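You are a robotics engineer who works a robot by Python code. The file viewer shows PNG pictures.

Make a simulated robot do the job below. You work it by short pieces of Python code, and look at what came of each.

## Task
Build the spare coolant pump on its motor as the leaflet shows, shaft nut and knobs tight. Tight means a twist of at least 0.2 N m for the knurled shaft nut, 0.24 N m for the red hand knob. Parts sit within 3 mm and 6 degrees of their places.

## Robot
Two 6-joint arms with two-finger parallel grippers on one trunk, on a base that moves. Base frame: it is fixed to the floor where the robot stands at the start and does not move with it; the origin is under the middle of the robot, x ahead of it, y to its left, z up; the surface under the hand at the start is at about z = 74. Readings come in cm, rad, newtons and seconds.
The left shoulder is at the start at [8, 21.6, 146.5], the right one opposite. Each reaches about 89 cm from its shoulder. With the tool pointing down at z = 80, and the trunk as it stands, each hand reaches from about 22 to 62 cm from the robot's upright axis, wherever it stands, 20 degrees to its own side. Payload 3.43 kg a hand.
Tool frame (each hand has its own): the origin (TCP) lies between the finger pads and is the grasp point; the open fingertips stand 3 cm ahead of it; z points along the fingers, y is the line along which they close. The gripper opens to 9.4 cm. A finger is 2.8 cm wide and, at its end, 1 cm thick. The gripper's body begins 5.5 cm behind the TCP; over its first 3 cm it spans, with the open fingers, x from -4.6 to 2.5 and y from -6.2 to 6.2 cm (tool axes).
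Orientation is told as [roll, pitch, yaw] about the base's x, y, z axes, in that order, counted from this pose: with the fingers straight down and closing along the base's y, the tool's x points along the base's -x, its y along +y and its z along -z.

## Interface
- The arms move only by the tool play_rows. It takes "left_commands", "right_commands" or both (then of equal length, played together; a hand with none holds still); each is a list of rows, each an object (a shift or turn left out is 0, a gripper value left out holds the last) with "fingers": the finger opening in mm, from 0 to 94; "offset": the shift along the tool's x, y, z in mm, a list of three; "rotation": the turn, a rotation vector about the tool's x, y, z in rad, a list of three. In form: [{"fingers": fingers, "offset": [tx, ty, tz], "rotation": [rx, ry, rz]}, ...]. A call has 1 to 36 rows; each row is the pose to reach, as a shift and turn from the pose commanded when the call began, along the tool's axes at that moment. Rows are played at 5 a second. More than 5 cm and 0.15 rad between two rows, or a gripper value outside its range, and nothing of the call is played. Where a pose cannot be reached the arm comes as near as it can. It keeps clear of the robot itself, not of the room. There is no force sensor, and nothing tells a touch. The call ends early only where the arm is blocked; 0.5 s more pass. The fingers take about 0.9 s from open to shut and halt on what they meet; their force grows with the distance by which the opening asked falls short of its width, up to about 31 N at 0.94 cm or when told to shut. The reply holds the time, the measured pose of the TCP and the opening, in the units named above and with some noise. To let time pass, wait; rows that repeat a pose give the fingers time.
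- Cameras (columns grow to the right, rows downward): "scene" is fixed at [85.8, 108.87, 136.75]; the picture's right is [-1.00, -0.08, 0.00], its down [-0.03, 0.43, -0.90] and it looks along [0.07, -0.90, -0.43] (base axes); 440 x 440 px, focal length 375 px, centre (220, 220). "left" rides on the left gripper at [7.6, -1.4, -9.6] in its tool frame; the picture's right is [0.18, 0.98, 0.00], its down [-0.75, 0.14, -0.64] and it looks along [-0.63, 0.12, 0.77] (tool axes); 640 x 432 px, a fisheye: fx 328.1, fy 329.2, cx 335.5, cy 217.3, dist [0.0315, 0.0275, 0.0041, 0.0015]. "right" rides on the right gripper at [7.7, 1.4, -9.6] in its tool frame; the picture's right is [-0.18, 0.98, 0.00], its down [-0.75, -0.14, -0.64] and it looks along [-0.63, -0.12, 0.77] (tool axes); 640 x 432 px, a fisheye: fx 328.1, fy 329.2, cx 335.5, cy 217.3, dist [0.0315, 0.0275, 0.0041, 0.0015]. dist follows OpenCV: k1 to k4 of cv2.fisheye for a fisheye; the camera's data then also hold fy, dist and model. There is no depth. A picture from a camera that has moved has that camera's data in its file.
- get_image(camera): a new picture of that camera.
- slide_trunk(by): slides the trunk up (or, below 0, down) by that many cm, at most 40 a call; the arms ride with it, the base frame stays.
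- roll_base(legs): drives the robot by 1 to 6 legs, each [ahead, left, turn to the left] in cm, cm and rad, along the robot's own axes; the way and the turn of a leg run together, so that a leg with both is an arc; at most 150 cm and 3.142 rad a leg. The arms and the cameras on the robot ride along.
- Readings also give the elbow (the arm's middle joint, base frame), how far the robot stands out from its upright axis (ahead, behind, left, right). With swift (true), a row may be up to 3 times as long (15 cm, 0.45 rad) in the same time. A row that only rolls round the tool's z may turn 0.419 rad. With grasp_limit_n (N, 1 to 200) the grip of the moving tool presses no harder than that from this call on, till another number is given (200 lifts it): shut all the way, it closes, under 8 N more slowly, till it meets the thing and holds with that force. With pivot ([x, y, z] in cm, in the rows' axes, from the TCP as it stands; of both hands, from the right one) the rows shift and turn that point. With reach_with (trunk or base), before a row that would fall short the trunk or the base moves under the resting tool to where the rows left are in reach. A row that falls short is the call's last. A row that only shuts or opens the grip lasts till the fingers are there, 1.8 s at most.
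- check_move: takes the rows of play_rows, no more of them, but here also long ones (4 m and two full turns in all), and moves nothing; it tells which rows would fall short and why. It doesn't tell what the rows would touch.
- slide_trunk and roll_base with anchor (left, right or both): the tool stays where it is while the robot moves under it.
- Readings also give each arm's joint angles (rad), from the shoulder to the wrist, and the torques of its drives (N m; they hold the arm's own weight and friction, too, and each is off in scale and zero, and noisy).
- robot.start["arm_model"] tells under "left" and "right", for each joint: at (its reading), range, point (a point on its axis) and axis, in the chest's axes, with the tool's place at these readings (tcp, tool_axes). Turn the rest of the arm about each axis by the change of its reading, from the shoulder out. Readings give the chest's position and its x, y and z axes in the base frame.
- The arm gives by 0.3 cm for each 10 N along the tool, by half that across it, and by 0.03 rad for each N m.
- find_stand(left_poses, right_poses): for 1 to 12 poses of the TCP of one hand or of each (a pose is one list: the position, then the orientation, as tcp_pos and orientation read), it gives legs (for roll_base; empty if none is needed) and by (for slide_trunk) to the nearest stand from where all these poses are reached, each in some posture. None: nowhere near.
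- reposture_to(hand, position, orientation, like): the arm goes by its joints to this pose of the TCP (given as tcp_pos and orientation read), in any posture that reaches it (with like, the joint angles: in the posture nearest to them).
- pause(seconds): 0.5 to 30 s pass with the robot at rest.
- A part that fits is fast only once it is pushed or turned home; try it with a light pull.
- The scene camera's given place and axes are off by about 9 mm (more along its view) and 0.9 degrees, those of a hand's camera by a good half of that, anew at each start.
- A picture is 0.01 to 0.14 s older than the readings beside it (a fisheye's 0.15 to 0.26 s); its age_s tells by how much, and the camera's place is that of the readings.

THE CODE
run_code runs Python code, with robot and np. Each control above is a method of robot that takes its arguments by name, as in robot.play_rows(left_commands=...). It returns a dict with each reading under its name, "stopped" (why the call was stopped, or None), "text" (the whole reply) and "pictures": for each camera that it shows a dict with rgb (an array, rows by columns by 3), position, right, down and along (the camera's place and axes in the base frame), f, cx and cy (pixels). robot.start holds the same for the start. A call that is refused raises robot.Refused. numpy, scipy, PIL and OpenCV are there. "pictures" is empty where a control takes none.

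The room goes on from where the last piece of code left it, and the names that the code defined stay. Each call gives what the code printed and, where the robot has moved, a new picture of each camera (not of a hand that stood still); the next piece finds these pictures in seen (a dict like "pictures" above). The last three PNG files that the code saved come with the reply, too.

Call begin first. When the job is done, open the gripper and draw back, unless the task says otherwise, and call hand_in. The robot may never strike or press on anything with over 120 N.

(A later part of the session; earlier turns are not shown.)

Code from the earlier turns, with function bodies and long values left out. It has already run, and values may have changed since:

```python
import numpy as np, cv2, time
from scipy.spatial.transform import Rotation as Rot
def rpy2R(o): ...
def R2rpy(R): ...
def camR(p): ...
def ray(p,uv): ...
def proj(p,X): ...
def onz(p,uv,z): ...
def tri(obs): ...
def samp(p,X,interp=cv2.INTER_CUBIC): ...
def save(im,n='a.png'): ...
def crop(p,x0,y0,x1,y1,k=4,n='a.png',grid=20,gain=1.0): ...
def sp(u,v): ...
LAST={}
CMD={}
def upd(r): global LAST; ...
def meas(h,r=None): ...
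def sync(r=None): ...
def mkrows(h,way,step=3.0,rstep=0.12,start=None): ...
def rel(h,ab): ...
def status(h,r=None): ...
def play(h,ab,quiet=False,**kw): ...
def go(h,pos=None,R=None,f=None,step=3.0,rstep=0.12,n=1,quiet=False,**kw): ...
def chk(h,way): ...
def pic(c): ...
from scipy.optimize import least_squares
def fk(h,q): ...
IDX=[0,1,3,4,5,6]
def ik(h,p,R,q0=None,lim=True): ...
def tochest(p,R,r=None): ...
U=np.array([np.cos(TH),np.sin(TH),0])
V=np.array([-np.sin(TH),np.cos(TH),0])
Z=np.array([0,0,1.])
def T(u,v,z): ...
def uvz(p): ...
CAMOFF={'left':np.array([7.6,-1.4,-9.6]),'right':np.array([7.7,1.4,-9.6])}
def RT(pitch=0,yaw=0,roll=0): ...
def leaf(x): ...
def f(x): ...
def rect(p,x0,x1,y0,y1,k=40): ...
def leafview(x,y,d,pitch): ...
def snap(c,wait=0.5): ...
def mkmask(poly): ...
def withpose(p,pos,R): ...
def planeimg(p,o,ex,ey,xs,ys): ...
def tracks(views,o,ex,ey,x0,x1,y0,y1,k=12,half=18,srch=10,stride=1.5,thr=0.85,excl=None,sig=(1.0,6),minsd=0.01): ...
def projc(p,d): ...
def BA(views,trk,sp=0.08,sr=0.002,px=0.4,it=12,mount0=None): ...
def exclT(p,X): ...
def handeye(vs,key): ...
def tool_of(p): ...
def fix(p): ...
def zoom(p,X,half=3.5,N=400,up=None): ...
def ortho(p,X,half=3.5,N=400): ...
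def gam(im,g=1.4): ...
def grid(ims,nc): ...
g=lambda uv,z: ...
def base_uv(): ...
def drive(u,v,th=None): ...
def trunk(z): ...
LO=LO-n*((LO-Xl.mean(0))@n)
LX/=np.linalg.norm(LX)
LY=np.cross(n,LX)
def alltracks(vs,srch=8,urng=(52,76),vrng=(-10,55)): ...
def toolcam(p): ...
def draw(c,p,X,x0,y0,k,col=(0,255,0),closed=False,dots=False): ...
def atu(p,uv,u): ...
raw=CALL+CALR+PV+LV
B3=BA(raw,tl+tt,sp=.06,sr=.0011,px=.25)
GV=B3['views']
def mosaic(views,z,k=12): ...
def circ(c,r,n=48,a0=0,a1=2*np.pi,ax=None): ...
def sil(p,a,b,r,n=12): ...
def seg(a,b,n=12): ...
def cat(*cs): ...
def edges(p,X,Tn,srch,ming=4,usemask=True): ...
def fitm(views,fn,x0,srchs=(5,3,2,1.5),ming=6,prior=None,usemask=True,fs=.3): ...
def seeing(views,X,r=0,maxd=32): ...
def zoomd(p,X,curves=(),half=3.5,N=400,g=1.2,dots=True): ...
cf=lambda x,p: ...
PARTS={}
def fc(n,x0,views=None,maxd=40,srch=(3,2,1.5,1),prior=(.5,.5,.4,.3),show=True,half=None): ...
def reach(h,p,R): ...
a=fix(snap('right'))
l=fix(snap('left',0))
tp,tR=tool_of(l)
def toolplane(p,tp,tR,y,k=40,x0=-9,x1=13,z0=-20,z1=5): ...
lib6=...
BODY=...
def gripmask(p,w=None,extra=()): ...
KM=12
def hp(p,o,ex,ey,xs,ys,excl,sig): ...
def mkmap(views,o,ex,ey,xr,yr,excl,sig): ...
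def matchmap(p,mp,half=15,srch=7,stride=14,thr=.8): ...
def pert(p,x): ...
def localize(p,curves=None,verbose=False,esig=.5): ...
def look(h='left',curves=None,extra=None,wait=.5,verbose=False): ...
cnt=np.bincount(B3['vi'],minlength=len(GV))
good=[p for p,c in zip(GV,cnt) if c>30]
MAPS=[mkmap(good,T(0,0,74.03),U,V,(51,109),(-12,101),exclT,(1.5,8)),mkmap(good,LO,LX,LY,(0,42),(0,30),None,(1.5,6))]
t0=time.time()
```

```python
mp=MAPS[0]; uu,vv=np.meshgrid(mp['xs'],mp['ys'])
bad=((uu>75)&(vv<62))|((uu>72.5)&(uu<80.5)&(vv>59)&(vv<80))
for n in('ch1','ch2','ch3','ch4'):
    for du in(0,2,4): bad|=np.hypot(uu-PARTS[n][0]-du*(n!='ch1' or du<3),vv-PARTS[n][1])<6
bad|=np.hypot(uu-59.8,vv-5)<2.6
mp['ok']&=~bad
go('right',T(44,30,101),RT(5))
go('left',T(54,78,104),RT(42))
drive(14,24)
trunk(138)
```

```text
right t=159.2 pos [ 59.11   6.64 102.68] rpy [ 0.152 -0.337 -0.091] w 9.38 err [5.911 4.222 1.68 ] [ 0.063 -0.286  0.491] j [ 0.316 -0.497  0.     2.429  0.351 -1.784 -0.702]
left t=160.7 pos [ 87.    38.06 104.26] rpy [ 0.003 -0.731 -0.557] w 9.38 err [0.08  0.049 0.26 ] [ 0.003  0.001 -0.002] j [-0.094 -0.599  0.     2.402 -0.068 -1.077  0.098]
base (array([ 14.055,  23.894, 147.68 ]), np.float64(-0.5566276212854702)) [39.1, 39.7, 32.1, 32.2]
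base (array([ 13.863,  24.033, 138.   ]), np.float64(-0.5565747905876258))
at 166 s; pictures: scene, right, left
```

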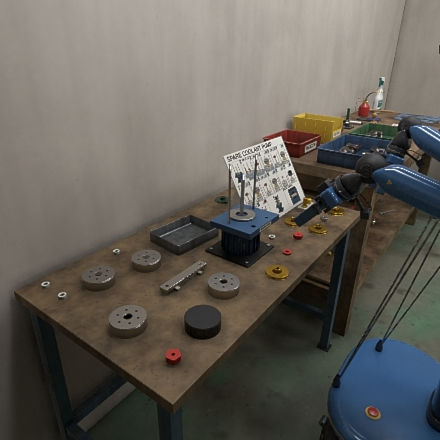

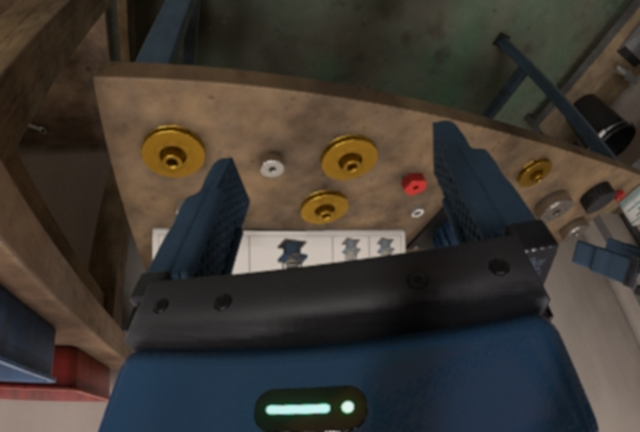

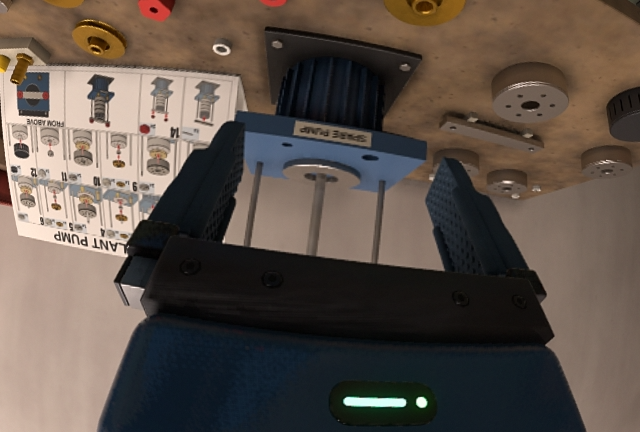

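```python
lib7=r'''
def play(h,ab,quiet=False,tol=0.9,**kw):
    i=0
    while i<len(ab):
        ch=[]
        for a in ab[i:i+36]:
            if ch and np.linalg.norm(Rot.from_matrix(CMD[h][1].T@a[1]).as_rotvec())>2.9: break
            ch.append(a)
        i+=len(ch)
        r=upd(robot.play_rows(**{h+'_commands':rel(h,ch)},**kw))
        CMD[h]=(ch[-1][0].copy(),ch[-1][1].copy())
        m,M=meas(h); head=r['text'].split('time:')[0].strip()
        if head: print('REPLY:',head[:400])
        if r['stopped'] or np.linalg.norm(m-CMD[h][0])>tol or np.linalg.norm(Rot.from_matrix(M.T@CMD[h][1]).as_rotvec())>.08:
            print('STOPPED',r['stopped']); print(r['text'][-400:]); status(h); CMD[h]=meas(h); raise RuntimeError('stopped')
    if not quiet: status(h)
    return r
CORNER=np.array([1.4,0,3.0])
def at(pt,X,R): return np.array(X,float)-R@pt
def true_pt(p,pt):
    tp,tR=tool_of(p); return tp+tR@pt
def shift(h,d,drot=None,pt=None,**kw):
    """move tool point pt by d (base frame), turning by drot (base rotvec) about it"""
    q,Q=CMD[h]; pt=np.zeros(3) if pt is None else pt
    R=Q if drot is None else Rot.from_rotvec(drot).as_matrix()@Q
    return go(h,q+Q@pt+np.array(d)-R@pt,R,quiet=True,**kw)
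def err(p,pt,X,R):
    tp,tR=tool_of(p); return np.array(X)-(tp+tR@pt),Rot.from_matrix(R@tR.T).as_rotvec()
def servo(h,pt,X,R,tol=.025,rtol=.004,it=4,lookkw={},gain=1.0,verbose=True):
    for i in range(it+1):
        p=look(h,**lookkw); e,w=err(p,pt,X,R)
        if verbose: print('  servo',uvz(e),uvz(w)*1000,p['npts'])
        if (np.abs(uvz(e)).max()<tol and np.abs(w).max()<rtol) or i==it: return p
        assert np.linalg.norm(e)<1.0
        shift(h,e*gain,w if np.abs(w).max()>rtol*.6 else None,pt)
'''
open('lib7.py','w').write(lib7); exec(lib7)
R42=RT(42)
s=PARTS['seal']
go('left',at(CORNER,T(56,s[1],82),R42),R42,f=60)
go('left',at(CORNER,T(s[0],s[1],76),R42),R42)
p=servo('left',CORNER,T(s[0],s[1],76),R42)
x,e,k=fitm([p],lambda x,p:circ(T(x[0],x[1],s[2]),x[2]),[s[0],s[1],s[3]],(3,2,1.5)); print(x,e,k)
print(LAST['text'])
```

```text
left t=167.9 pos [66.22  2.4  85.25] rpy [ 0.008 -0.731 -0.555] w 5.99 err [ 0.037 -0.048  0.084] [ 0.006 -0.001  0.003] j [-0.419 -0.398  0.     1.998 -0.351 -0.948  0.534]
left t=169.1 pos [69.27  0.57 79.41] rpy [ 0.006 -0.733 -0.555] w 5.99 err [0.033 0.007 0.244] [ 0.004 -0.002  0.002] j [-0.36  -0.283  0.     1.728 -0.351 -0.778  0.529]
  servo [-0.006 -0.026 -0.132] [-3.18  -1.379 -1.874] (40, 165, 0)
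  servo [-0.043  0.007  0.053] [ 4.039  3.74  -1.734] (44, 168, 0)
  servo [-0.019  0.03   0.002] [-3.279 -1.32   6.894] (43, 163, 0)
  servo [ 0.043 -0.037  0.025] [-3.233 -1.357 -2.037] (39, 163, 0)
  servo [-0.029  0.051 -0.047] [ 3.762  3.406 -1.782] (40, 167, 0)
[59.647 36.847  1.453] 0.26057472596477915 48
time: 173.5
left_tcp_pos: [69.28, 0.55, 79.23]
left_orientation: [-0.004, -0.737, -0.549]
left_gripper_width: 5.99
left_joint angles: [-0.358, -0.284, 0.0, 1.724, -0.349, -0.768, 0.532]
left_joint torques: [-0.38, 4.9, -0.61, 8.02, -0.35, 0.78, -0.04]
left_elbow: [38.7, 32.33, 102.17]
right_tcp_pos: [37.56, -20.13, 93.1]
right_orientation: [0.152, -0.336, -0.096]
right_gripper_width: 9.38
right_joint angles: [0.316, -0.497, 0.0, 2.431, 0.353, -1.785, -0.7]
right_joint torques: [0.28, 0.44, -0.34, 8.54, 0.31, 0.17, 0.03]
right_elbow: [10.7, 0.88, 104.48]
trunk travel left (down, up): [-71.2, 12.8]
robot x, y, heading: [24.73, 13.4, -0.561]
stands out: [47.7, 39.7, 32.1, 32.3]
chest position: [24.42, 13.17, 138.0]
chest axes: [[0.8491, -0.5283, -0.0001], [0.5283, 0.8491, 0.0], [0.0, 0.0, 1.0]]
at 174 s; pictures: scene, left
```

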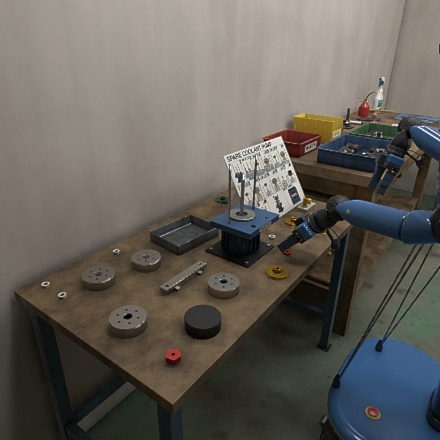

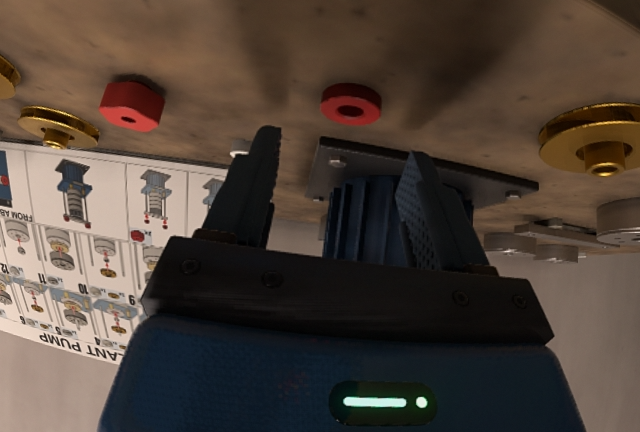

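```python
prev=true_pt(p,CORNER); pR=tool_of(p)[1]
for d in [(.05,0,0),(.05,0,0),(-.03,0,0),(-.03,0,0),(-.03,0,0),(0,.05,0),(0,.03,0),(0,-.03,0),(0,-.03,0),(0,-.03,0),(0,0,.1),(0,0,-.1),(0,0,-.1),(0,0,-.3),(0,0,0),(0,0,0)]:
    shift('left',T(*d)); p=look(); c=true_pt(p,CORNER); R=tool_of(p)[1]
    print(d,uvz(c-prev),uvz(Rot.from_matrix(R@pR.T).as_rotvec())*1000,'| vs cmd',uvz(c-CMD['left'][0]-CMD['left'][1]@CORNER)); prev=c; pR=R
```

```text
(0.05, 0, 0) [-0.002  0.007  0.001] [-0.105 -0.108 -0.142] | vs cmd [ 0.002 -0.019  0.1  ]
(0.05, 0, 0) [ 0.1    0.05  -0.031] [ 0.016 -0.21   0.162] | vs cmd [0.052 0.031 0.069]
(-0.03, 0, 0) [-0.004 -0.    -0.002] [-0.076  0.035 -0.007] | vs cmd [0.079 0.03  0.067]
(-0.03, 0, 0) [-0.004 -0.001  0.005] [ 0.06  -0.045  0.131] | vs cmd [0.104 0.029 0.072]
(-0.03, 0, 0) [ 0.003 -0.004 -0.005] [-0.088 -0.124  0.036] | vs cmd [0.138 0.026 0.067]
(0, 0.05, 0) [-0.145  0.03  -0.024] [-0.068  0.276 -0.276] | vs cmd [-0.007  0.006  0.043]
(0, 0.03, 0) [ 0.013 -0.007  0.007] [-0.012 -0.173  0.106] | vs cmd [ 0.006 -0.032  0.05 ]
(0, -0.03, 0) [-0.007  0.006  0.002] [0.115 0.181 0.024] | vs cmd [-0.001  0.004  0.051]
(0, -0.03, 0) [ 0.002 -0.001 -0.001] [-0.07   0.018 -0.061] | vs cmd [0.002 0.033 0.05 ]
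(0, -0.03, 0) [ 0.007 -0.003 -0.008] [-0.138 -0.166 -0.052] | vs cmd [0.009 0.06  0.042]
(0, 0, 0.1) [ 0.028 -0.044  0.128] [ 0.307 -0.083  0.228] | vs cmd [0.037 0.016 0.07 ]
(0, 0, -0.1) [ 0.015 -0.001 -0.127] [-0.137  0.083 -0.191] | vs cmd [0.051 0.015 0.044]
(0, 0, -0.1) [-0.013 -0.003 -0.025] [0.223 0.199 0.277] | vs cmd [0.038 0.012 0.118]
(0, 0, -0.3) [ 0.02  -0.004 -0.346] [ 0.037 -0.374  0.123] | vs cmd [0.058 0.008 0.072]
(0, 0, 0) [-0.009  0.     0.009] [0.11  0.037 0.05 ] | vs cmd [0.049 0.008 0.081]
(0, 0, 0) [-0.001  0.001  0.003] [0.001 0.05  0.033] | vs cmd [0.048 0.008 0.084]
at 187 s; pictures: scene, left
```

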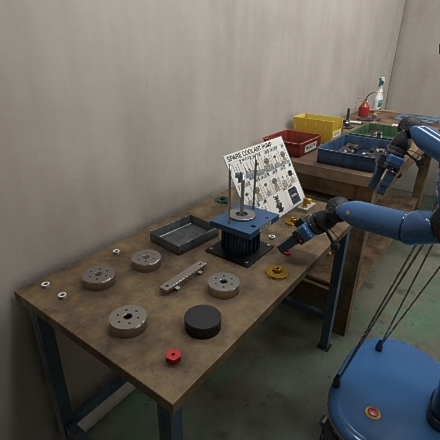

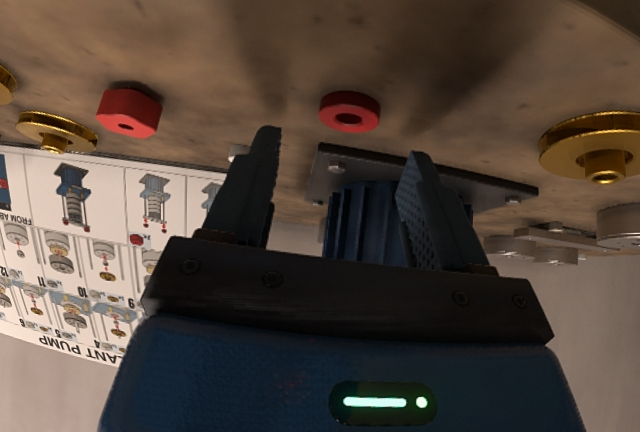

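```python
def cmdpt(h,pt): return CMD[h][0]+CMD[h][1]@pt
c=uvz(true_pt(p,CORNER)); print(c)
shift('left',T(0,0,74.6-c[2]))
for i in range(7):
    p=look(); c=true_pt(p,CORNER)
    print(uvz(c),'cmd',uvz(cmdpt('left',CORNER)),uvz(c-cmdpt('left',CORNER)),np.array(LAST['left_joint torques']),p['npts'])
    if uvz(c-cmdpt('left',CORNER))[2]>.25 or i==6: break
    shift('left',T(0,0,-.15))
Ptouch=p
shift('left',T(0,0,1.0))
crop(Ptouch,220,60,480,220,5,gain=1.6)
```

```text
[59.622 36.819 75.633]
[59.567 36.755 74.524] cmd [59.573 36.811 74.516] [-0.006 -0.056  0.008] [-0.2   4.52 -0.39  8.39 -0.33  0.76 -0.07] (30, 142, 0)
[59.557 36.771 74.414] cmd [59.573 36.811 74.366] [-0.016 -0.039  0.048] [-0.19  4.66 -0.9   8.04 -0.37  0.78 -0.04] (33, 146, 0)
[59.584 36.749 74.283] cmd [59.573 36.811 74.216] [ 0.011 -0.062  0.067] [-0.42  4.67 -0.57  7.91 -0.35  0.76 -0.06] (31, 142, 0)
[59.596 36.74  74.158] cmd [59.573 36.811 74.066] [ 0.023 -0.071  0.092] [-0.52  4.48 -0.66  8.08 -0.39  0.76 -0.03] (29, 141, 0)
[59.552 36.803 73.986] cmd [59.573 36.811 73.916] [-0.021 -0.008  0.07 ] [-0.58  5.42 -0.71  7.93 -0.31  0.85 -0.09] (26, 135, 0)
[59.56  36.789 73.982] cmd [59.573 36.811 73.766] [-0.014 -0.022  0.216] [-0.53  4.21 -0.64  6.85 -0.18  0.59 -0.03] (26, 135, 0)
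[59.557 36.789 73.98 ] cmd [59.573 36.811 73.616] [-0.016 -0.022  0.364] [-0.45  3.04 -0.83  5.07  0.21  0.21  0.05] (25, 136, 0)
at 195 s; pictures: scene, left, a.png
```

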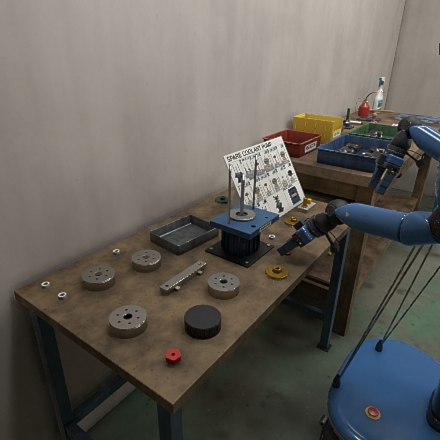

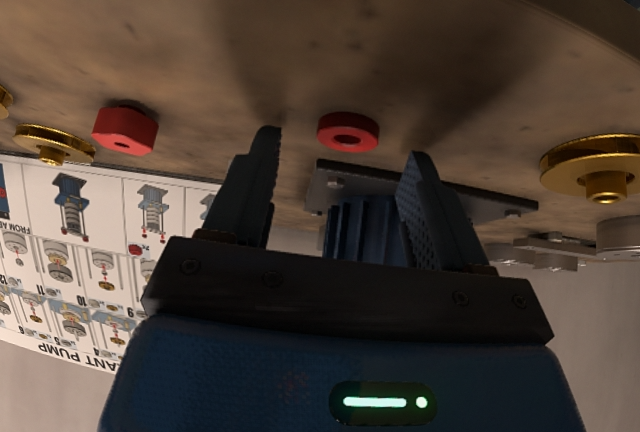

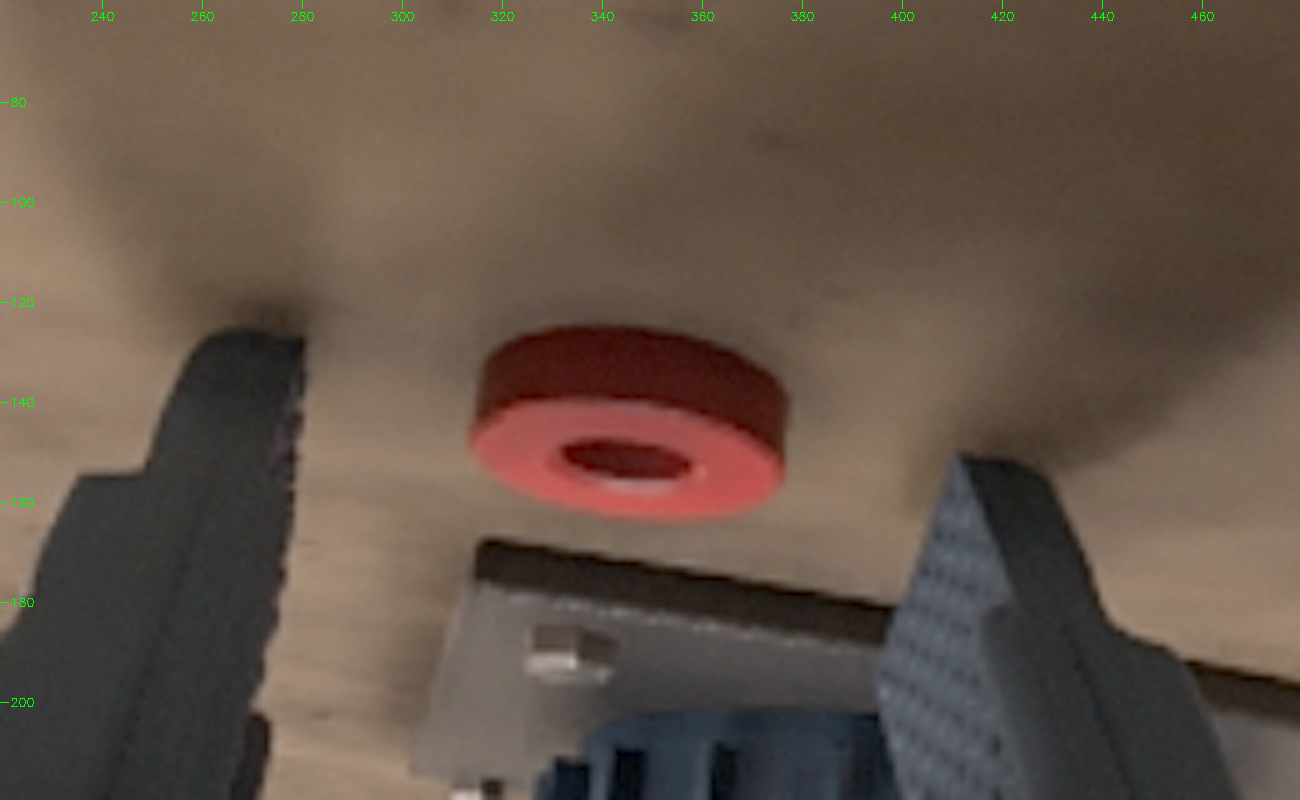

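```python
tp,tR=tool_of(Ptouch)
for uv in[(280.2,127),(411.3,150.5)]:
    X=onz(Ptouch,uv,74.03)[0]; print(uvz(X),tR.T@(X-tp))
lib8=r'''
def jac(h,q,pt):
    p,R=fk(h,q); X=p+R@pt; J=[]
    for i in IDX:
        d=np.array(q,float); d[i]+=1e-5; p2,R2=fk(h,d)
        J.append(np.r_[(p2+R2@pt-X)/1e-5/100,Rot.from_matrix(R2@R.T).as_rotvec()/1e-5])
    return np.array(J).T
def tq(h='left'): return np.array(LAST[h+'_joint torques'])
def force(t0,h='left',pt=None):
    """force on the tool (u,v,z) from the torque change"""
    pt=CORNER if pt is None else pt
    J=jac(h,LAST[h+'_joint angles'],pt)[:3]; w=1/np.array([.3,.4,.25,.08,.05,.05]); d=(tq(h)-t0)[IDX]
    F=-np.linalg.lstsq(J.T*w[:,None],d*w,rcond=None)[0]
    return uvz(np.array(LAST['chest axes']).T@F)
def approach(h,pt,X,R,back=.6,tol=.025,it=3,lookkw={},fixrot=True,verbose=True,measure=None):
    """reach X with tool point pt, each time from above; returns last picture"""
    for i in range(it+1):
        p=look(h,**lookkw); e,w=err(p,pt if measure is None else measure(p),X,R)
        if verbose: print('  appr',uvz(e),uvz(w)*1000,p['npts'])
        if (np.abs(uvz(e)[:2]).max()<tol and abs(e[2])<2*tol and np.abs(w).max()<.009) or i==it: return p
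        assert np.linalg.norm(e)<1.0
        q,Q=CMD[h]; R2=Rot.from_rotvec(w*.6).as_matrix()@Q if (fixrot and np.abs(w).max()>.007) else Q
        q2=q+Q@pt+e*(1 if i==0 else .8)-R2@pt
        play(h,[(q2+Z*back,R2,None)]*2+[(q2+Z*back*.5,R2,None),(q2,R2,None)],quiet=True)
'''
open('lib8.py','w').write(lib8); exec(lib8)
p=approach('left',CORNER,T(s[0],s[1],74.12),R42)
```

```text
[59.65  33.759 74.03 ] [ 1.307 -3.031  3.025]
[59.719 40.083 74.03 ] [1.236 3.293 3.073]
  appr [ 0.014  0.057 -0.569] [ 7.297 -1.094 -2.134] (35, 148, 0)
  appr [-0.048 -0.015 -0.062] [ 7.086 -1.067 -1.802] (28, 142, 0)
  appr [-0.039 -0.036  0.075] [ 7.373 -0.644 -1.93 ] (26, 139, 0)
  appr [ 0.052  0.031 -0.005] [ 6.915 -0.611 -2.188] (35, 138, 0)
at 200 s; pictures: scene, left
```

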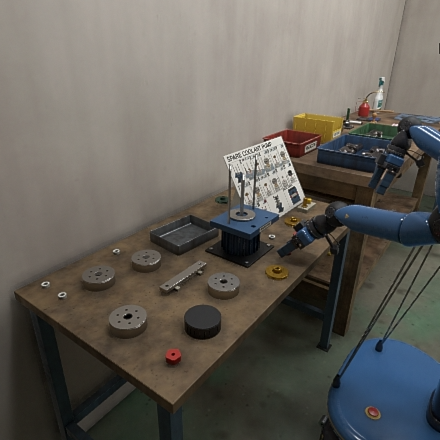

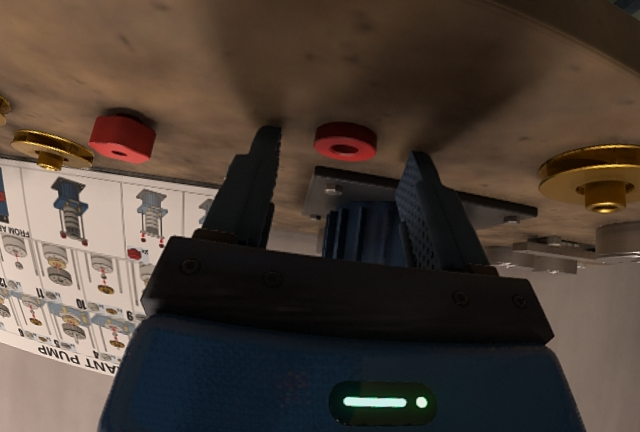

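```python
def grip(h,w,lim=200,steps=3):
    q,Q=CMD[h]; w0=LAST[h+'_gripper_width']*10
    rows=[(q,Q,f) for f in np.linspace(w+2,w-3,steps)]+[(q,Q,0),(q,Q,0)]
    play(h,rows,quiet=True,grasp_limit_n=lim); print('width',LAST[h+'_gripper_width'])
def ringcurves(p,c,ax,ro,ri,h,n=48):
    """c: centre of the top face"""
    d=p['position']-c; d=d-ax*(d@ax); d/=np.linalg.norm(d); s=np.cross(ax,d)
    def arc(c,r,a0,a1,n):
        a=np.linspace(a0,a1,n)[:,None]; return c+r*(np.cos(a)*d+np.sin(a)*s),-np.sin(a)*d+np.cos(a)*s
    cs=[arc(c,ro,-np.pi,np.pi,n),arc(c-ax*h,ro,-1.3,1.3,n//2)]
    if ri: cs.append(arc(c,ri,-np.pi,np.pi,n//2))
    return cat(*cs)
def fullmask(p):
    q=dict(p); m=np.full((432,640),255,np.uint8); cv2.fillPoly(m,[np.array(BODY[p['cam']],np.int32)],0); q['mask']=m; return q
def heldmask(p,w):
    m=np.full((432,640),255,np.uint8); cv2.fillPoly(m,[np.array(BODY[p['cam']],np.int32)],0); q=toolcam(p)
    for s in(-1,1):
        pts=[[x,s*(w/2+y),z] for x in(-1.4,1.4) for y in(0,1.0) for z in(-5.5,3)]
        cv2.fillConvexPoly(m,cv2.convexHull(proj(q,pts).astype(np.int32)),0)
    return cv2.erode(m,np.ones((3,3),np.uint8))
def fitring(p,c0,ax0,ro,ri,h,prior=(.2,.2,.2,.05,.05),srch=(4,2.5,1.5,1.2),w=None):
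    q=dict(p); q['mask']=heldmask(p,2*ro if w is None else w)
    def mk(x): ax=ax0+U*x[3]+V*x[4]; return c0+T(*x[:3]),ax/np.linalg.norm(ax)
    x,e,k=fitm([q],lambda x,p:ringcurves(p,*mk(x),ro,ri,h),np.zeros(5),srch,prior=prior,ming=5)
    return mk(x)+(x,e,k)
P_before=p
c,ax,x,e,k=fitring(p,T(*s[:3]),Z,1.43,.635,.72); print('before',x,e,k)
grip('left',29)
p=look(); P_grip=p; tp,tR=tool_of(p)
c,ax,x,e,k=fitring(p,T(*s[:3]),Z,1.43,.635,.72); print('gripped',x,e,k,'tool',tR.T@(c-tp),tR.T@ax)
hc,hax=tR.T@(c-tp),tR.T@ax
ims=[zoomd(P_before,c,[],2.2,500,1.5),zoomd(p,c,[ringcurves(p,c,ax,1.43,.635,.72)],2.2,500,1.5)]
shift('left',Z*2,step=1)
p=look(); tp,tR=tool_of(p)
c,ax,x,e,k=fitring(p,tp+tR@hc,tR@hax,1.43,.635,.72); print('lifted',x,e,k,'tool',tR.T@(c-tp),tR.T@ax,uvz(ax),LAST['left_gripper_width'])
ims.append(zoomd(p,c,[],2.2,500,1.5)); save(grid(ims,3))
```

```text
before [ 0.052  0.008  0.014 -0.023 -0.   ] 0.13182791890025825 84
width 2.61
gripped [ 0.185  0.098 -0.003 -0.029  0.005] 0.16069995563701212 85 tool [0.816 0.124 2.69 ] [-0.647 -0.002 -0.763]
lifted [-0.024 -0.002  0.009  0.003 -0.001] 0.13744627223496184 89 tool [0.828 0.121 2.668] [-0.649 -0.003 -0.761] [-0.026  0.004  1.   ] 2.61
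at 204 s; pictures: scene, left, a.png
```

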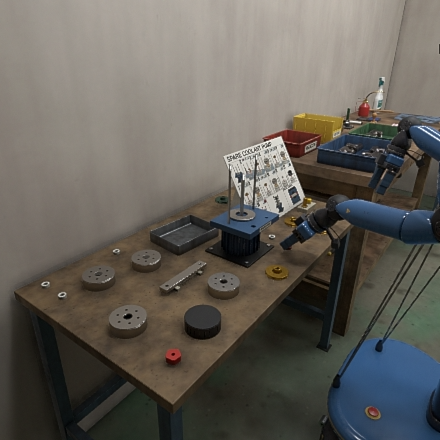

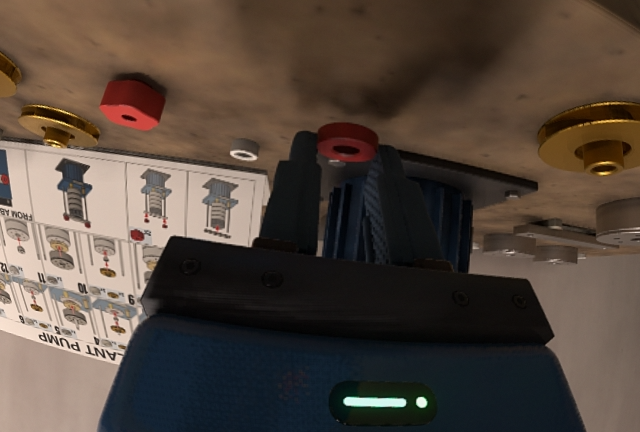

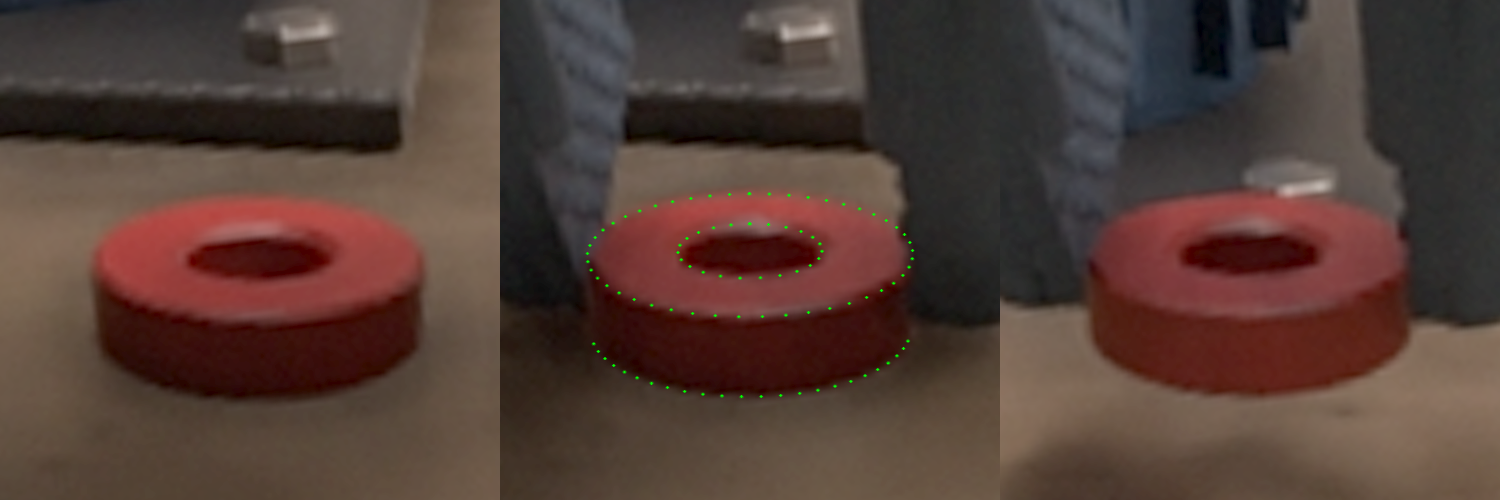

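```python
def topfit(p,c0,ro,ri,w=None,srch=(3,2,1.5)):
    q=dict(p); q['mask']=heldmask(p,2*ro) if w is None else w
    fn=lambda x,p: cat(circ(c0+T(x[0],x[1],0),ro+x[2],72),circ(c0+T(x[0],x[1],0),ri+x[3],36))
    return fitm([q],fn,np.zeros(4),srch,prior=(.3,.3,.05,.05),ming=5)
print(topfit(P_before,T(*s[:3]),1.43,.635),topfit(P_grip,T(*s[:3]),1.43,.635))
save(np.hstack([gam(ortho(P_before,T(*s[:3]),2,600),1.5),gam(ortho(P_grip,T(*s[:3]),2,600),1.5)]))
for yaw,pi in[(75,45),(70,50),(65,45),(80,40)]:
    R=RT(pi,yaw); reach('right',T(66,17,108)-R@CAMOFF['right'],R); print(uvz(T(66,17,108)-R@CAMOFF['right']))
```

```text
(array([ 0.078,  0.026,  0.051, -0.013]), np.float64(0.28437961927286004), 90) (array([ 0.161,  0.111,  0.069, -0.034]), np.float64(0.2981362585915103), 90)
right [-0.268  0.418  0.     1.743  0.662 -1.67  -0.806] 0.0
[ 70.518  28.454 106.656]
right [-0.248  0.393  0.     1.774  0.688 -1.578 -0.755] 0.0
[ 71.524  28.083 107.728]
right [-0.269  0.407  0.     1.762  0.571 -1.591 -0.684] 0.0
[ 72.439  27.495 106.656]
right [-0.291  0.438  0.     1.716  0.625 -1.754 -0.864] 0.0
[ 69.475  28.643 105.595]
at 204 s; pictures: a.png
```

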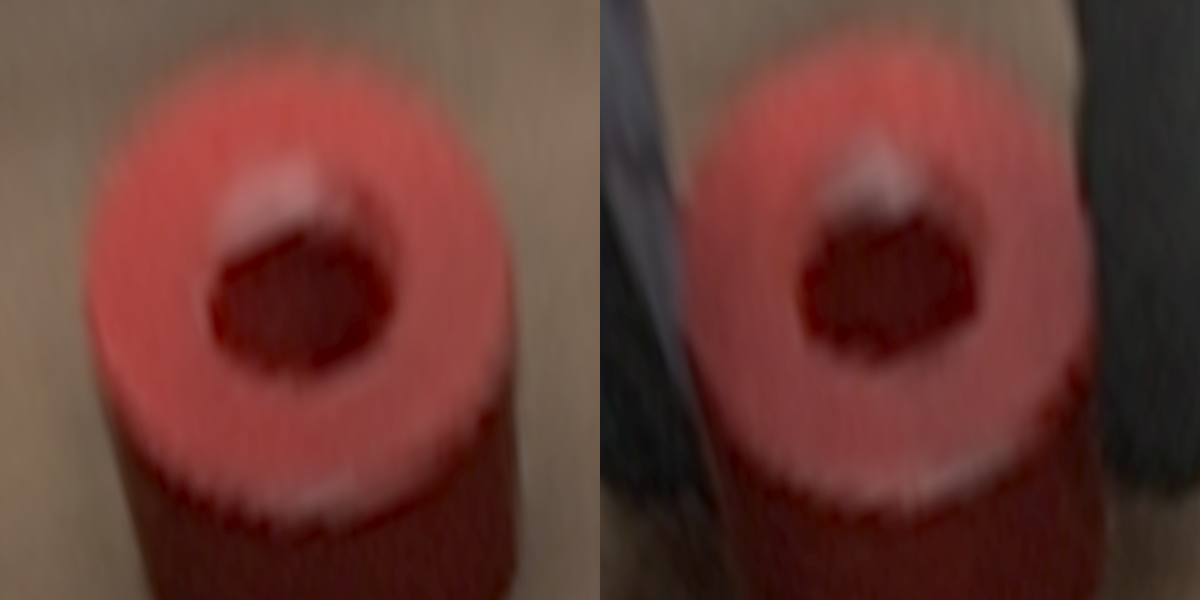

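```python
SH=np.array([73.36,44.32])
tp,tR=tool_of(P_grip)
HC=tR.T@(T(s[0]+.08,s[1]+.085,74.03)-tp)   # centre of the bottom face, tool frame
HAX=tR.T@Z; print(HC,HAX)
def pumpcurves(zmin=88):
    def f(p):
        cs=[sil(p,T(SH[0],SH[1]+7.2,88),T(SH[0],SH[1]+7.2,103.5),.38,24),sil(p,T(SH[0],SH[1]-7.2,88),T(SH[0],SH[1]-7.2,103.5),.38,24)]
        if zmin<98: cs.append(sil(p,T(*SH,zmin),T(*SH,98.7),.595,int(2*(98.7-zmin))+2))
        return cat(*cs)
    return f
play('left',mkrows('left',[(at(HC,T(57,38,82),R42),R42),(at(HC,T(58,SH[1],103),R42),R42),(at(HC,T(*SH,103),R42),R42)]))
ROBS=RT(45,75); POBS=T(66,17,108)-ROBS@CAMOFF['right']
play('right',mkrows('right',[(T(56,14,105),RT(35,50)),(POBS,ROBS)]))
pl=look('left',verbose=True); pr=look('right',wait=0,verbose=True)
c=true_pt(pl,HC); print(uvz(c))
ax=tool_of(pl)[1]@HAX
save(np.hstack([zoomd(p,T(*SH,101.5),[ringcurves(p,c+ax*.72,ax,1.43,.635,.72),pumpcurves()(p)],3.5,700,1.3) for p in(pl,pr)]))
```

```text
[1.379 0.116 3.16 ] [-0.668 -0.007 -0.744]
left t=208.1 pos [ 84.52  -0.24 106.5 ] rpy [-0.001 -0.731 -0.554] w 2.61 err [-0.197  0.104  0.229] [ 0.     0.002 -0.002] j [-0.031  0.187  0.     2.117 -0.023 -1.573  0.024]
right t=211.7 pos [ 74.89 -12.95 106.51] rpy [-0.003 -0.786  0.755] w 9.38 err [-0.063 -0.124 -0.146] [-0.001 -0.002 -0.003] j [-0.265  0.417  0.     1.745  0.661 -1.672 -0.806]
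loc (14, 146, 0) d [ 0.059 -0.101  0.047] [-0.203  0.371 -2.308] sd [0.019 0.014 0.02 ] res 0.05436947751029919
loc (0, 35, 0) d [-0.018  0.007 -0.066] [-0.27   0.729  0.624] sd [0.027 0.029 0.027] res 0.07969488769132482
[ 73.275  44.305 103.132]
at 212 s; pictures: scene, right, left, a.png
```

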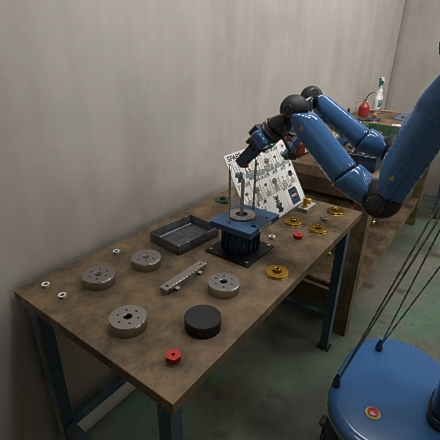

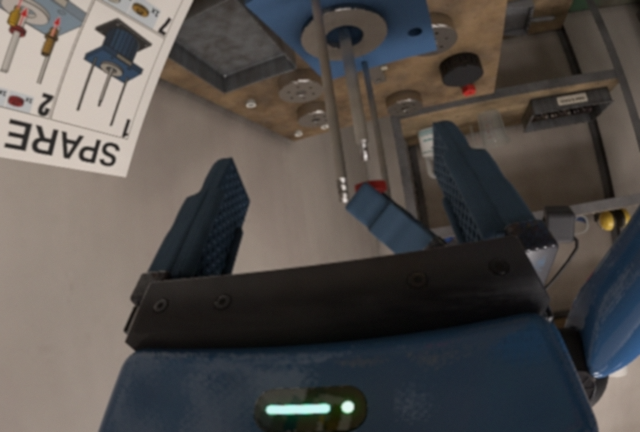

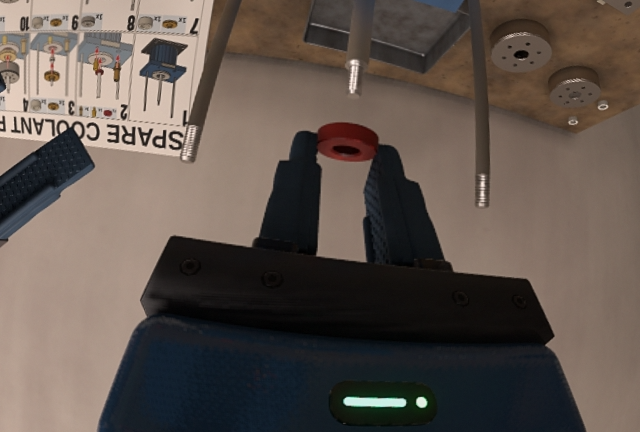

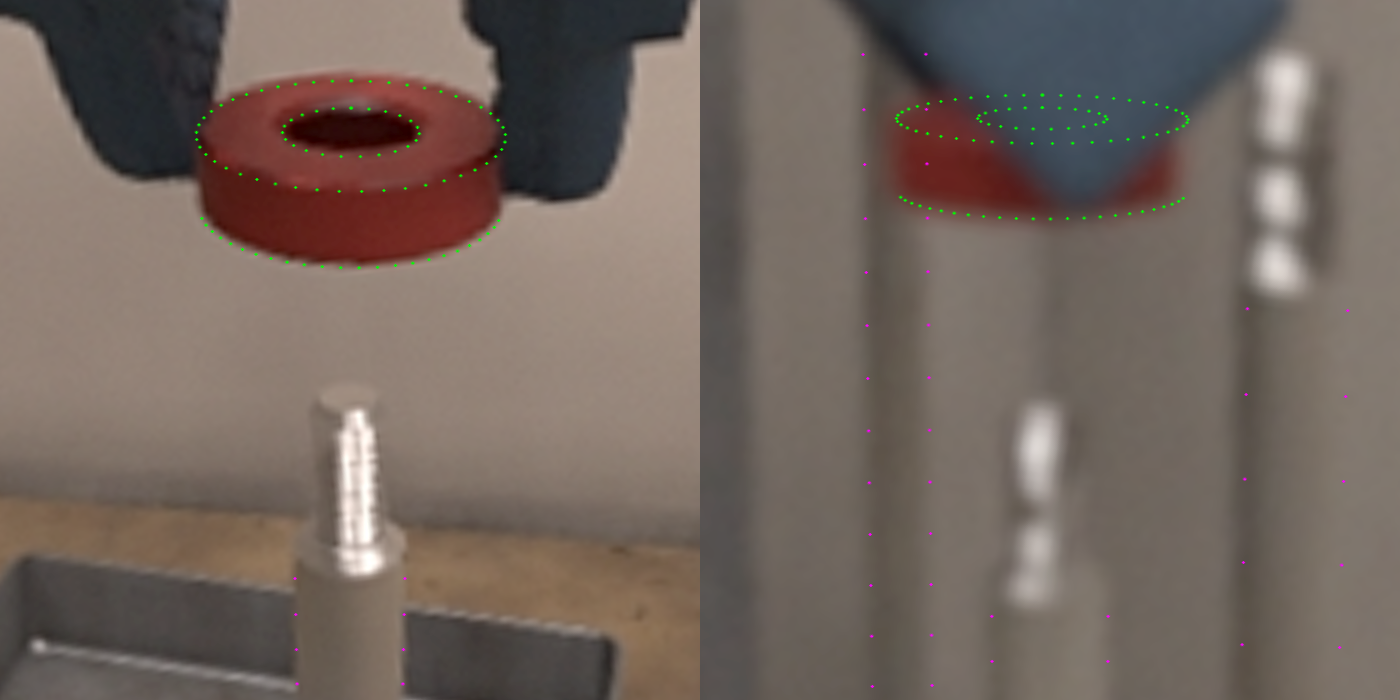

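```python
tR=tool_of(pl)[1]
HC=HC+tR.T@T(-.06,0,.03)
LK=dict(curves=pumpcurves(88))
shift('left',T(0,0,-1.5))
p=approach('left',HC,T(*SH,101.4),R42,lookkw=LK)
def down(zs,pt,t0=None,lim=.3,lookkw={},step=.5):
    p=look(**lookkw); off0=true_pt(p,pt)-cmdpt('left',pt); t0=tq() if t0 is None else t0
    for z in zs:
        shift('left',Z*(z-off0[2]-cmdpt('left',pt)[2]),step=step)
        p=look(**lookkw); c=true_pt(p,pt); lag=uvz(c-cmdpt('left',pt)-off0)
        print('z %.2f'%z,'true',uvz(c),'lag',lag,'F',force(t0,pt=pt).round(1),'w',LAST['left_gripper_width'],p['npts'])
        if lag[2]>lim: print('held up'); break
    return p
p=down([100.2,99.6],HC,lookkw=LK)
pr=look('right',wait=0)
def showheld(ps,ro,ri,h,half=2.5,N=600,pl=None):
    pl=pl or ps[0]; c=true_pt(pl,HC); ax=tool_of(pl)[1]@HAX
    return np.hstack([zoomd(q,c,[ringcurves(q,c+ax*h,ax,ro,ri,h),pumpcurves()(q)],half,N,1.3) for q in ps])
save(showheld([p,pr],1.43,.635,.72))
```

```text
appr [ 0.114  0.041 -0.239] [-0.09  -2.98   2.333] (17, 165, 88)
  appr [-0.032 -0.034 -0.068] [-0.122 -3.632  2.19 ] (18, 157, 89)
  appr [ 0.075 -0.036  0.003] [-0.166 -3.527  2.167] (17, 158, 91)
  appr [-0.052  0.05  -0.031] [-0.151 -3.088  2.22 ] (17, 156, 89)
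z 100.20 true [ 73.368  44.294 100.173] lag [-0.045  0.024 -0.027] F [ 1.2 -0.  -1.1] w 2.61 (21, 167, 104)
z 99.60 true [73.366 44.236 99.562] lag [-0.048 -0.033 -0.038] F [ 1.2  0.1 -1.1] w 2.61 (24, 167, 107)
at 222 s; pictures: scene, left, a.png
```

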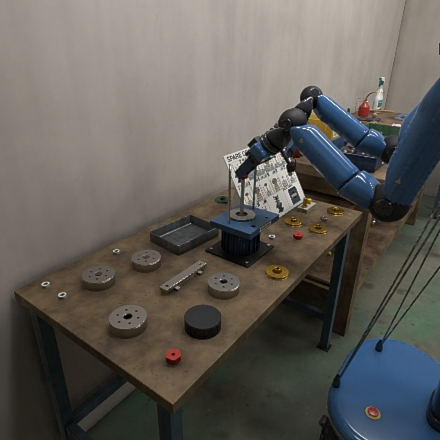

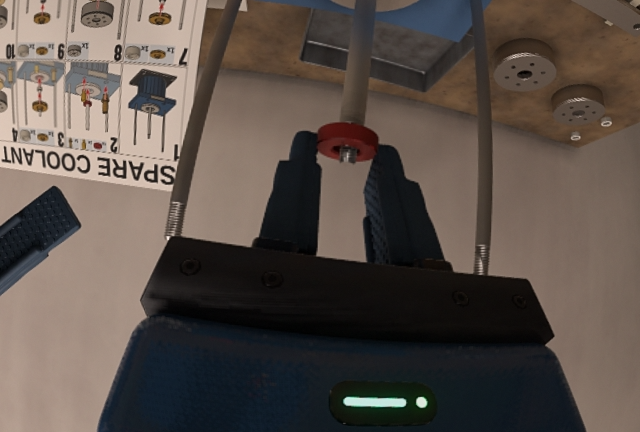

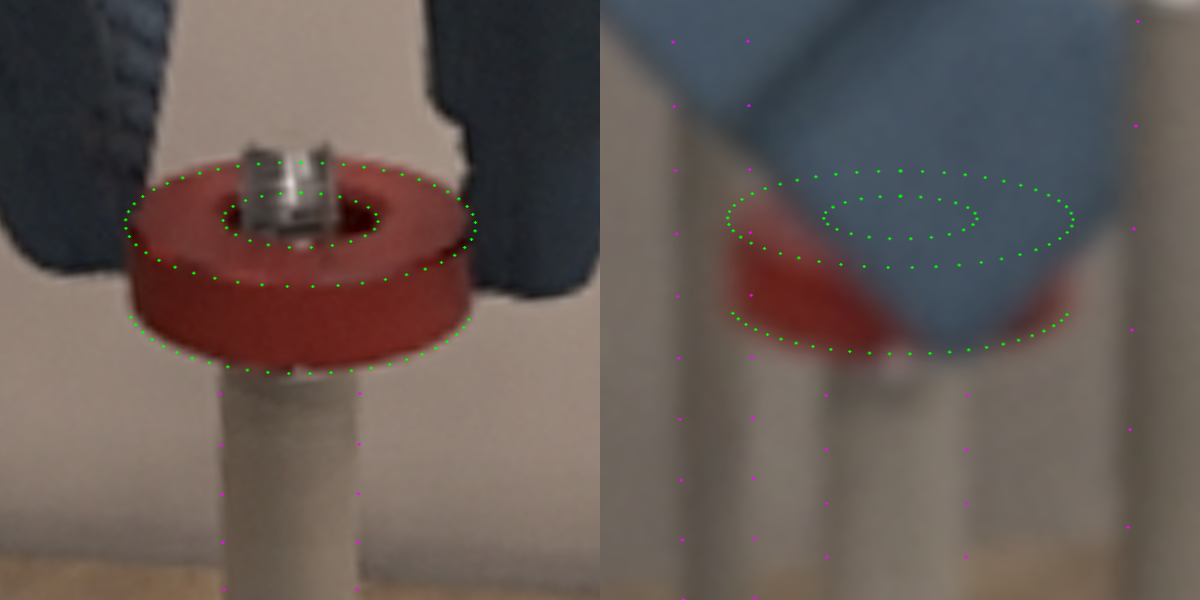

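```python
LK=dict(curves=pumpcurves(99))
shift('left',T(0,.04,-.15))
p=down([99.2,98.95,98.7,98.3,97.6],HC,lookkw=LK,lim=.15)
save(showheld([p],1.43,.635,.72))
```

```text
z 99.20 true [73.392 44.298 99.187] lag [ 0.012  0.004 -0.013] F [0.4 0.2 0.1] w 2.61 (24, 163, 79)
z 98.95 true [73.379 44.296 99.103] lag [-0.001  0.003  0.153] F [-0.6  0.2  4.4] w 2.61 (24, 162, 82)
held up
at 225 s; pictures: scene, left, a.png
```

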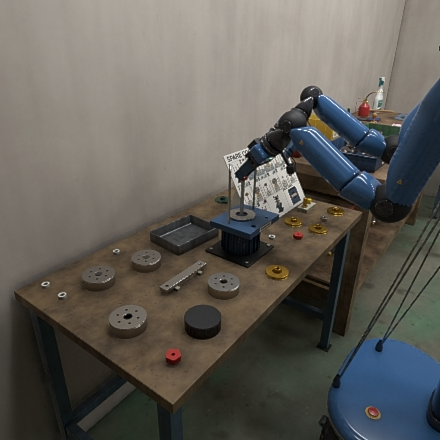

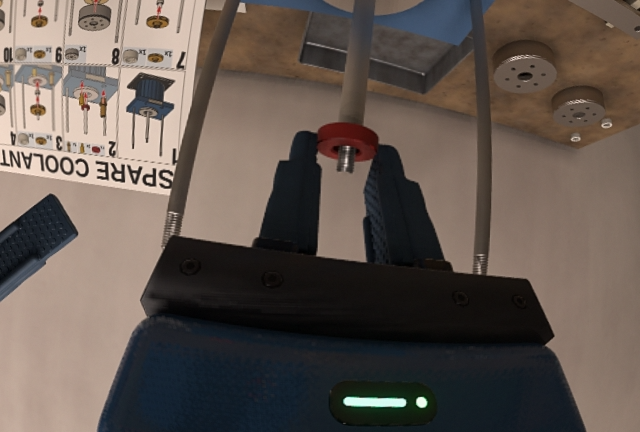

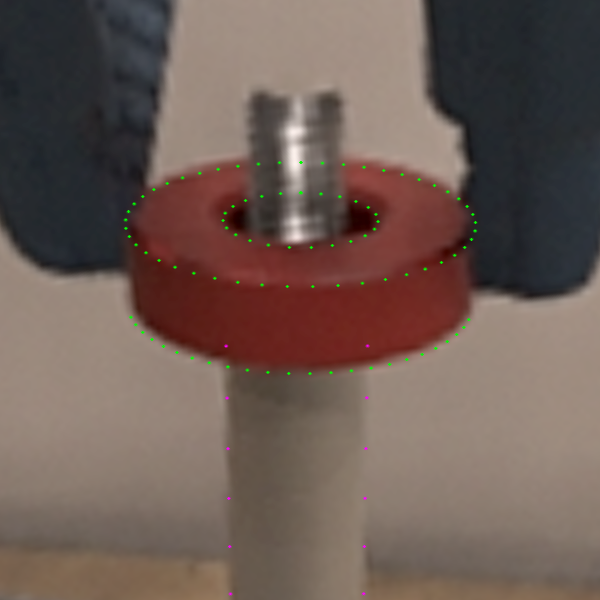

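```python
pr=look('right',wait=0); save(showheld([p,pr],1.43,.635,.72))
def wiggle(r,turns=1,n=8,dz=0,h='left',lim=None):
    q,Q=CMD[h]; rows=[]; N=int(turns*n)
    for i in range(N):
        a=2*np.pi*i/n; rows.append((q+T(r*np.cos(a),r*np.sin(a),dz*(i+1)/N),Q,None))
    rows+=[(q+Z*dz,Q,None)]
    play(h,rows,quiet=True)
t0=tq()
wiggle(.13,2)
p=look(**LK); c=true_pt(p,HC); print(uvz(c),uvz(c-cmdpt('left',HC)),force(t0,pt=HC))
```

```text
[73.349 44.295 98.926] [-0.099 -0.05   0.148] [-1.427  0.161 -3.183]
at 229 s; pictures: scene, a.png
```

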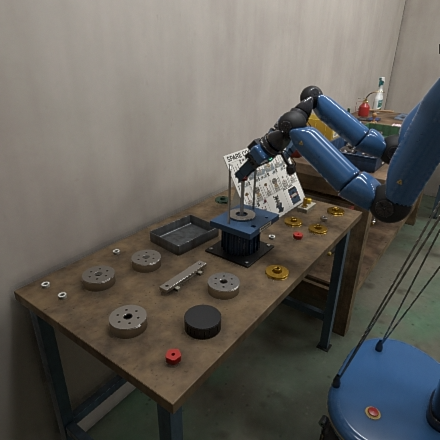

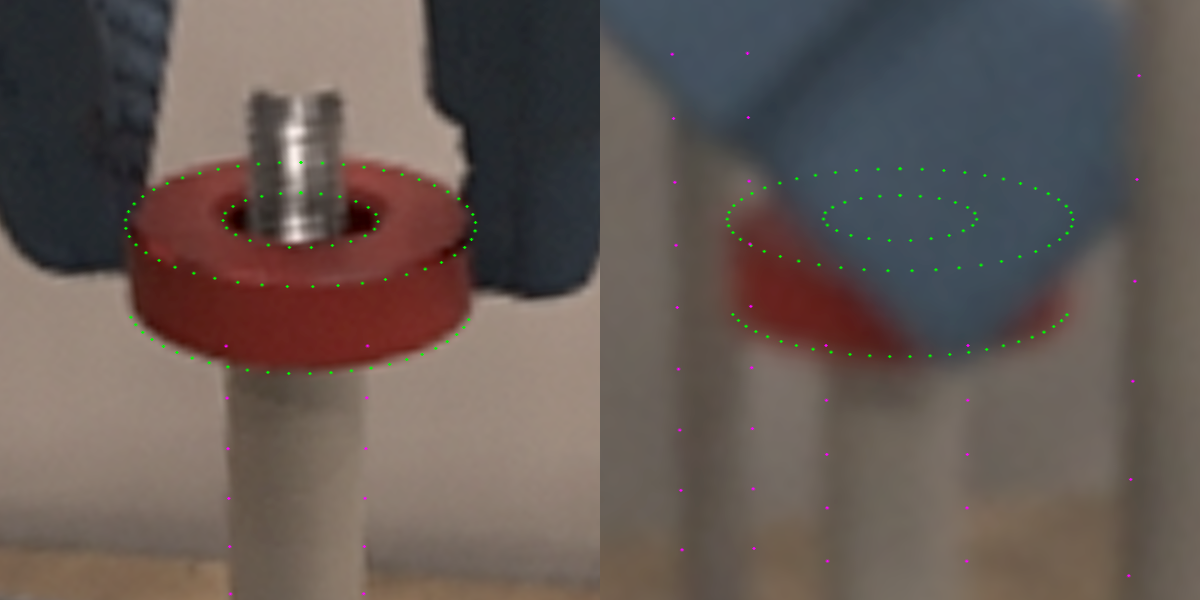

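```python
p=down([98.5,98,97,95.5,94,92.5,91,89.5],HC,lookkw=LK,lim=.2,step=.4)
pr=look('right',wait=0); save(showheld([p,pr],1.43,.635,.72,half=4))
```

```text
z 98.50 true [73.351 44.301 98.501] lag [-0.     0.005  0.001] F [ 1.2 -0.4 -1.3] w 2.61 (26, 171, 85)
z 98.00 true [73.348 44.305 98.004] lag [-0.003  0.009  0.004] F [ 1.2 -0.2 -1.4] w 2.61 (26, 171, 81)
z 97.00 true [73.352 44.308 97.013] lag [0.001 0.012 0.013] F [ 0.3 -0.1 -0.6] w 2.61 (26, 178, 81)
z 95.50 true [73.353 44.317 95.536] lag [0.002 0.021 0.036] F [ 1.4 -0.2 -1.6] w 2.61 (24, 186, 75)
z 94.00 true [73.345 44.322 94.013] lag [-0.006  0.026  0.013] F [ 1.  -0.3 -1.3] w 2.61 (18, 187, 69)
z 92.50 true [73.343 44.328 92.546] lag [-0.008  0.032  0.046] F [ 1.1 -0.2 -1.2] w 2.61 (13, 188, 60)
z 91.00 true [73.332 44.333 91.057] lag [-0.019  0.037  0.057] F [ 2.5 -0.1 -2.3] w 2.61 (9, 185, 52)
z 89.50 true [73.339 44.335 89.558] lag [-0.011  0.039  0.058] F [ 2.3 -0.2 -2.6] w 2.61 (3, 185, 43)
at 241 s; pictures: scene, left, a.png
```

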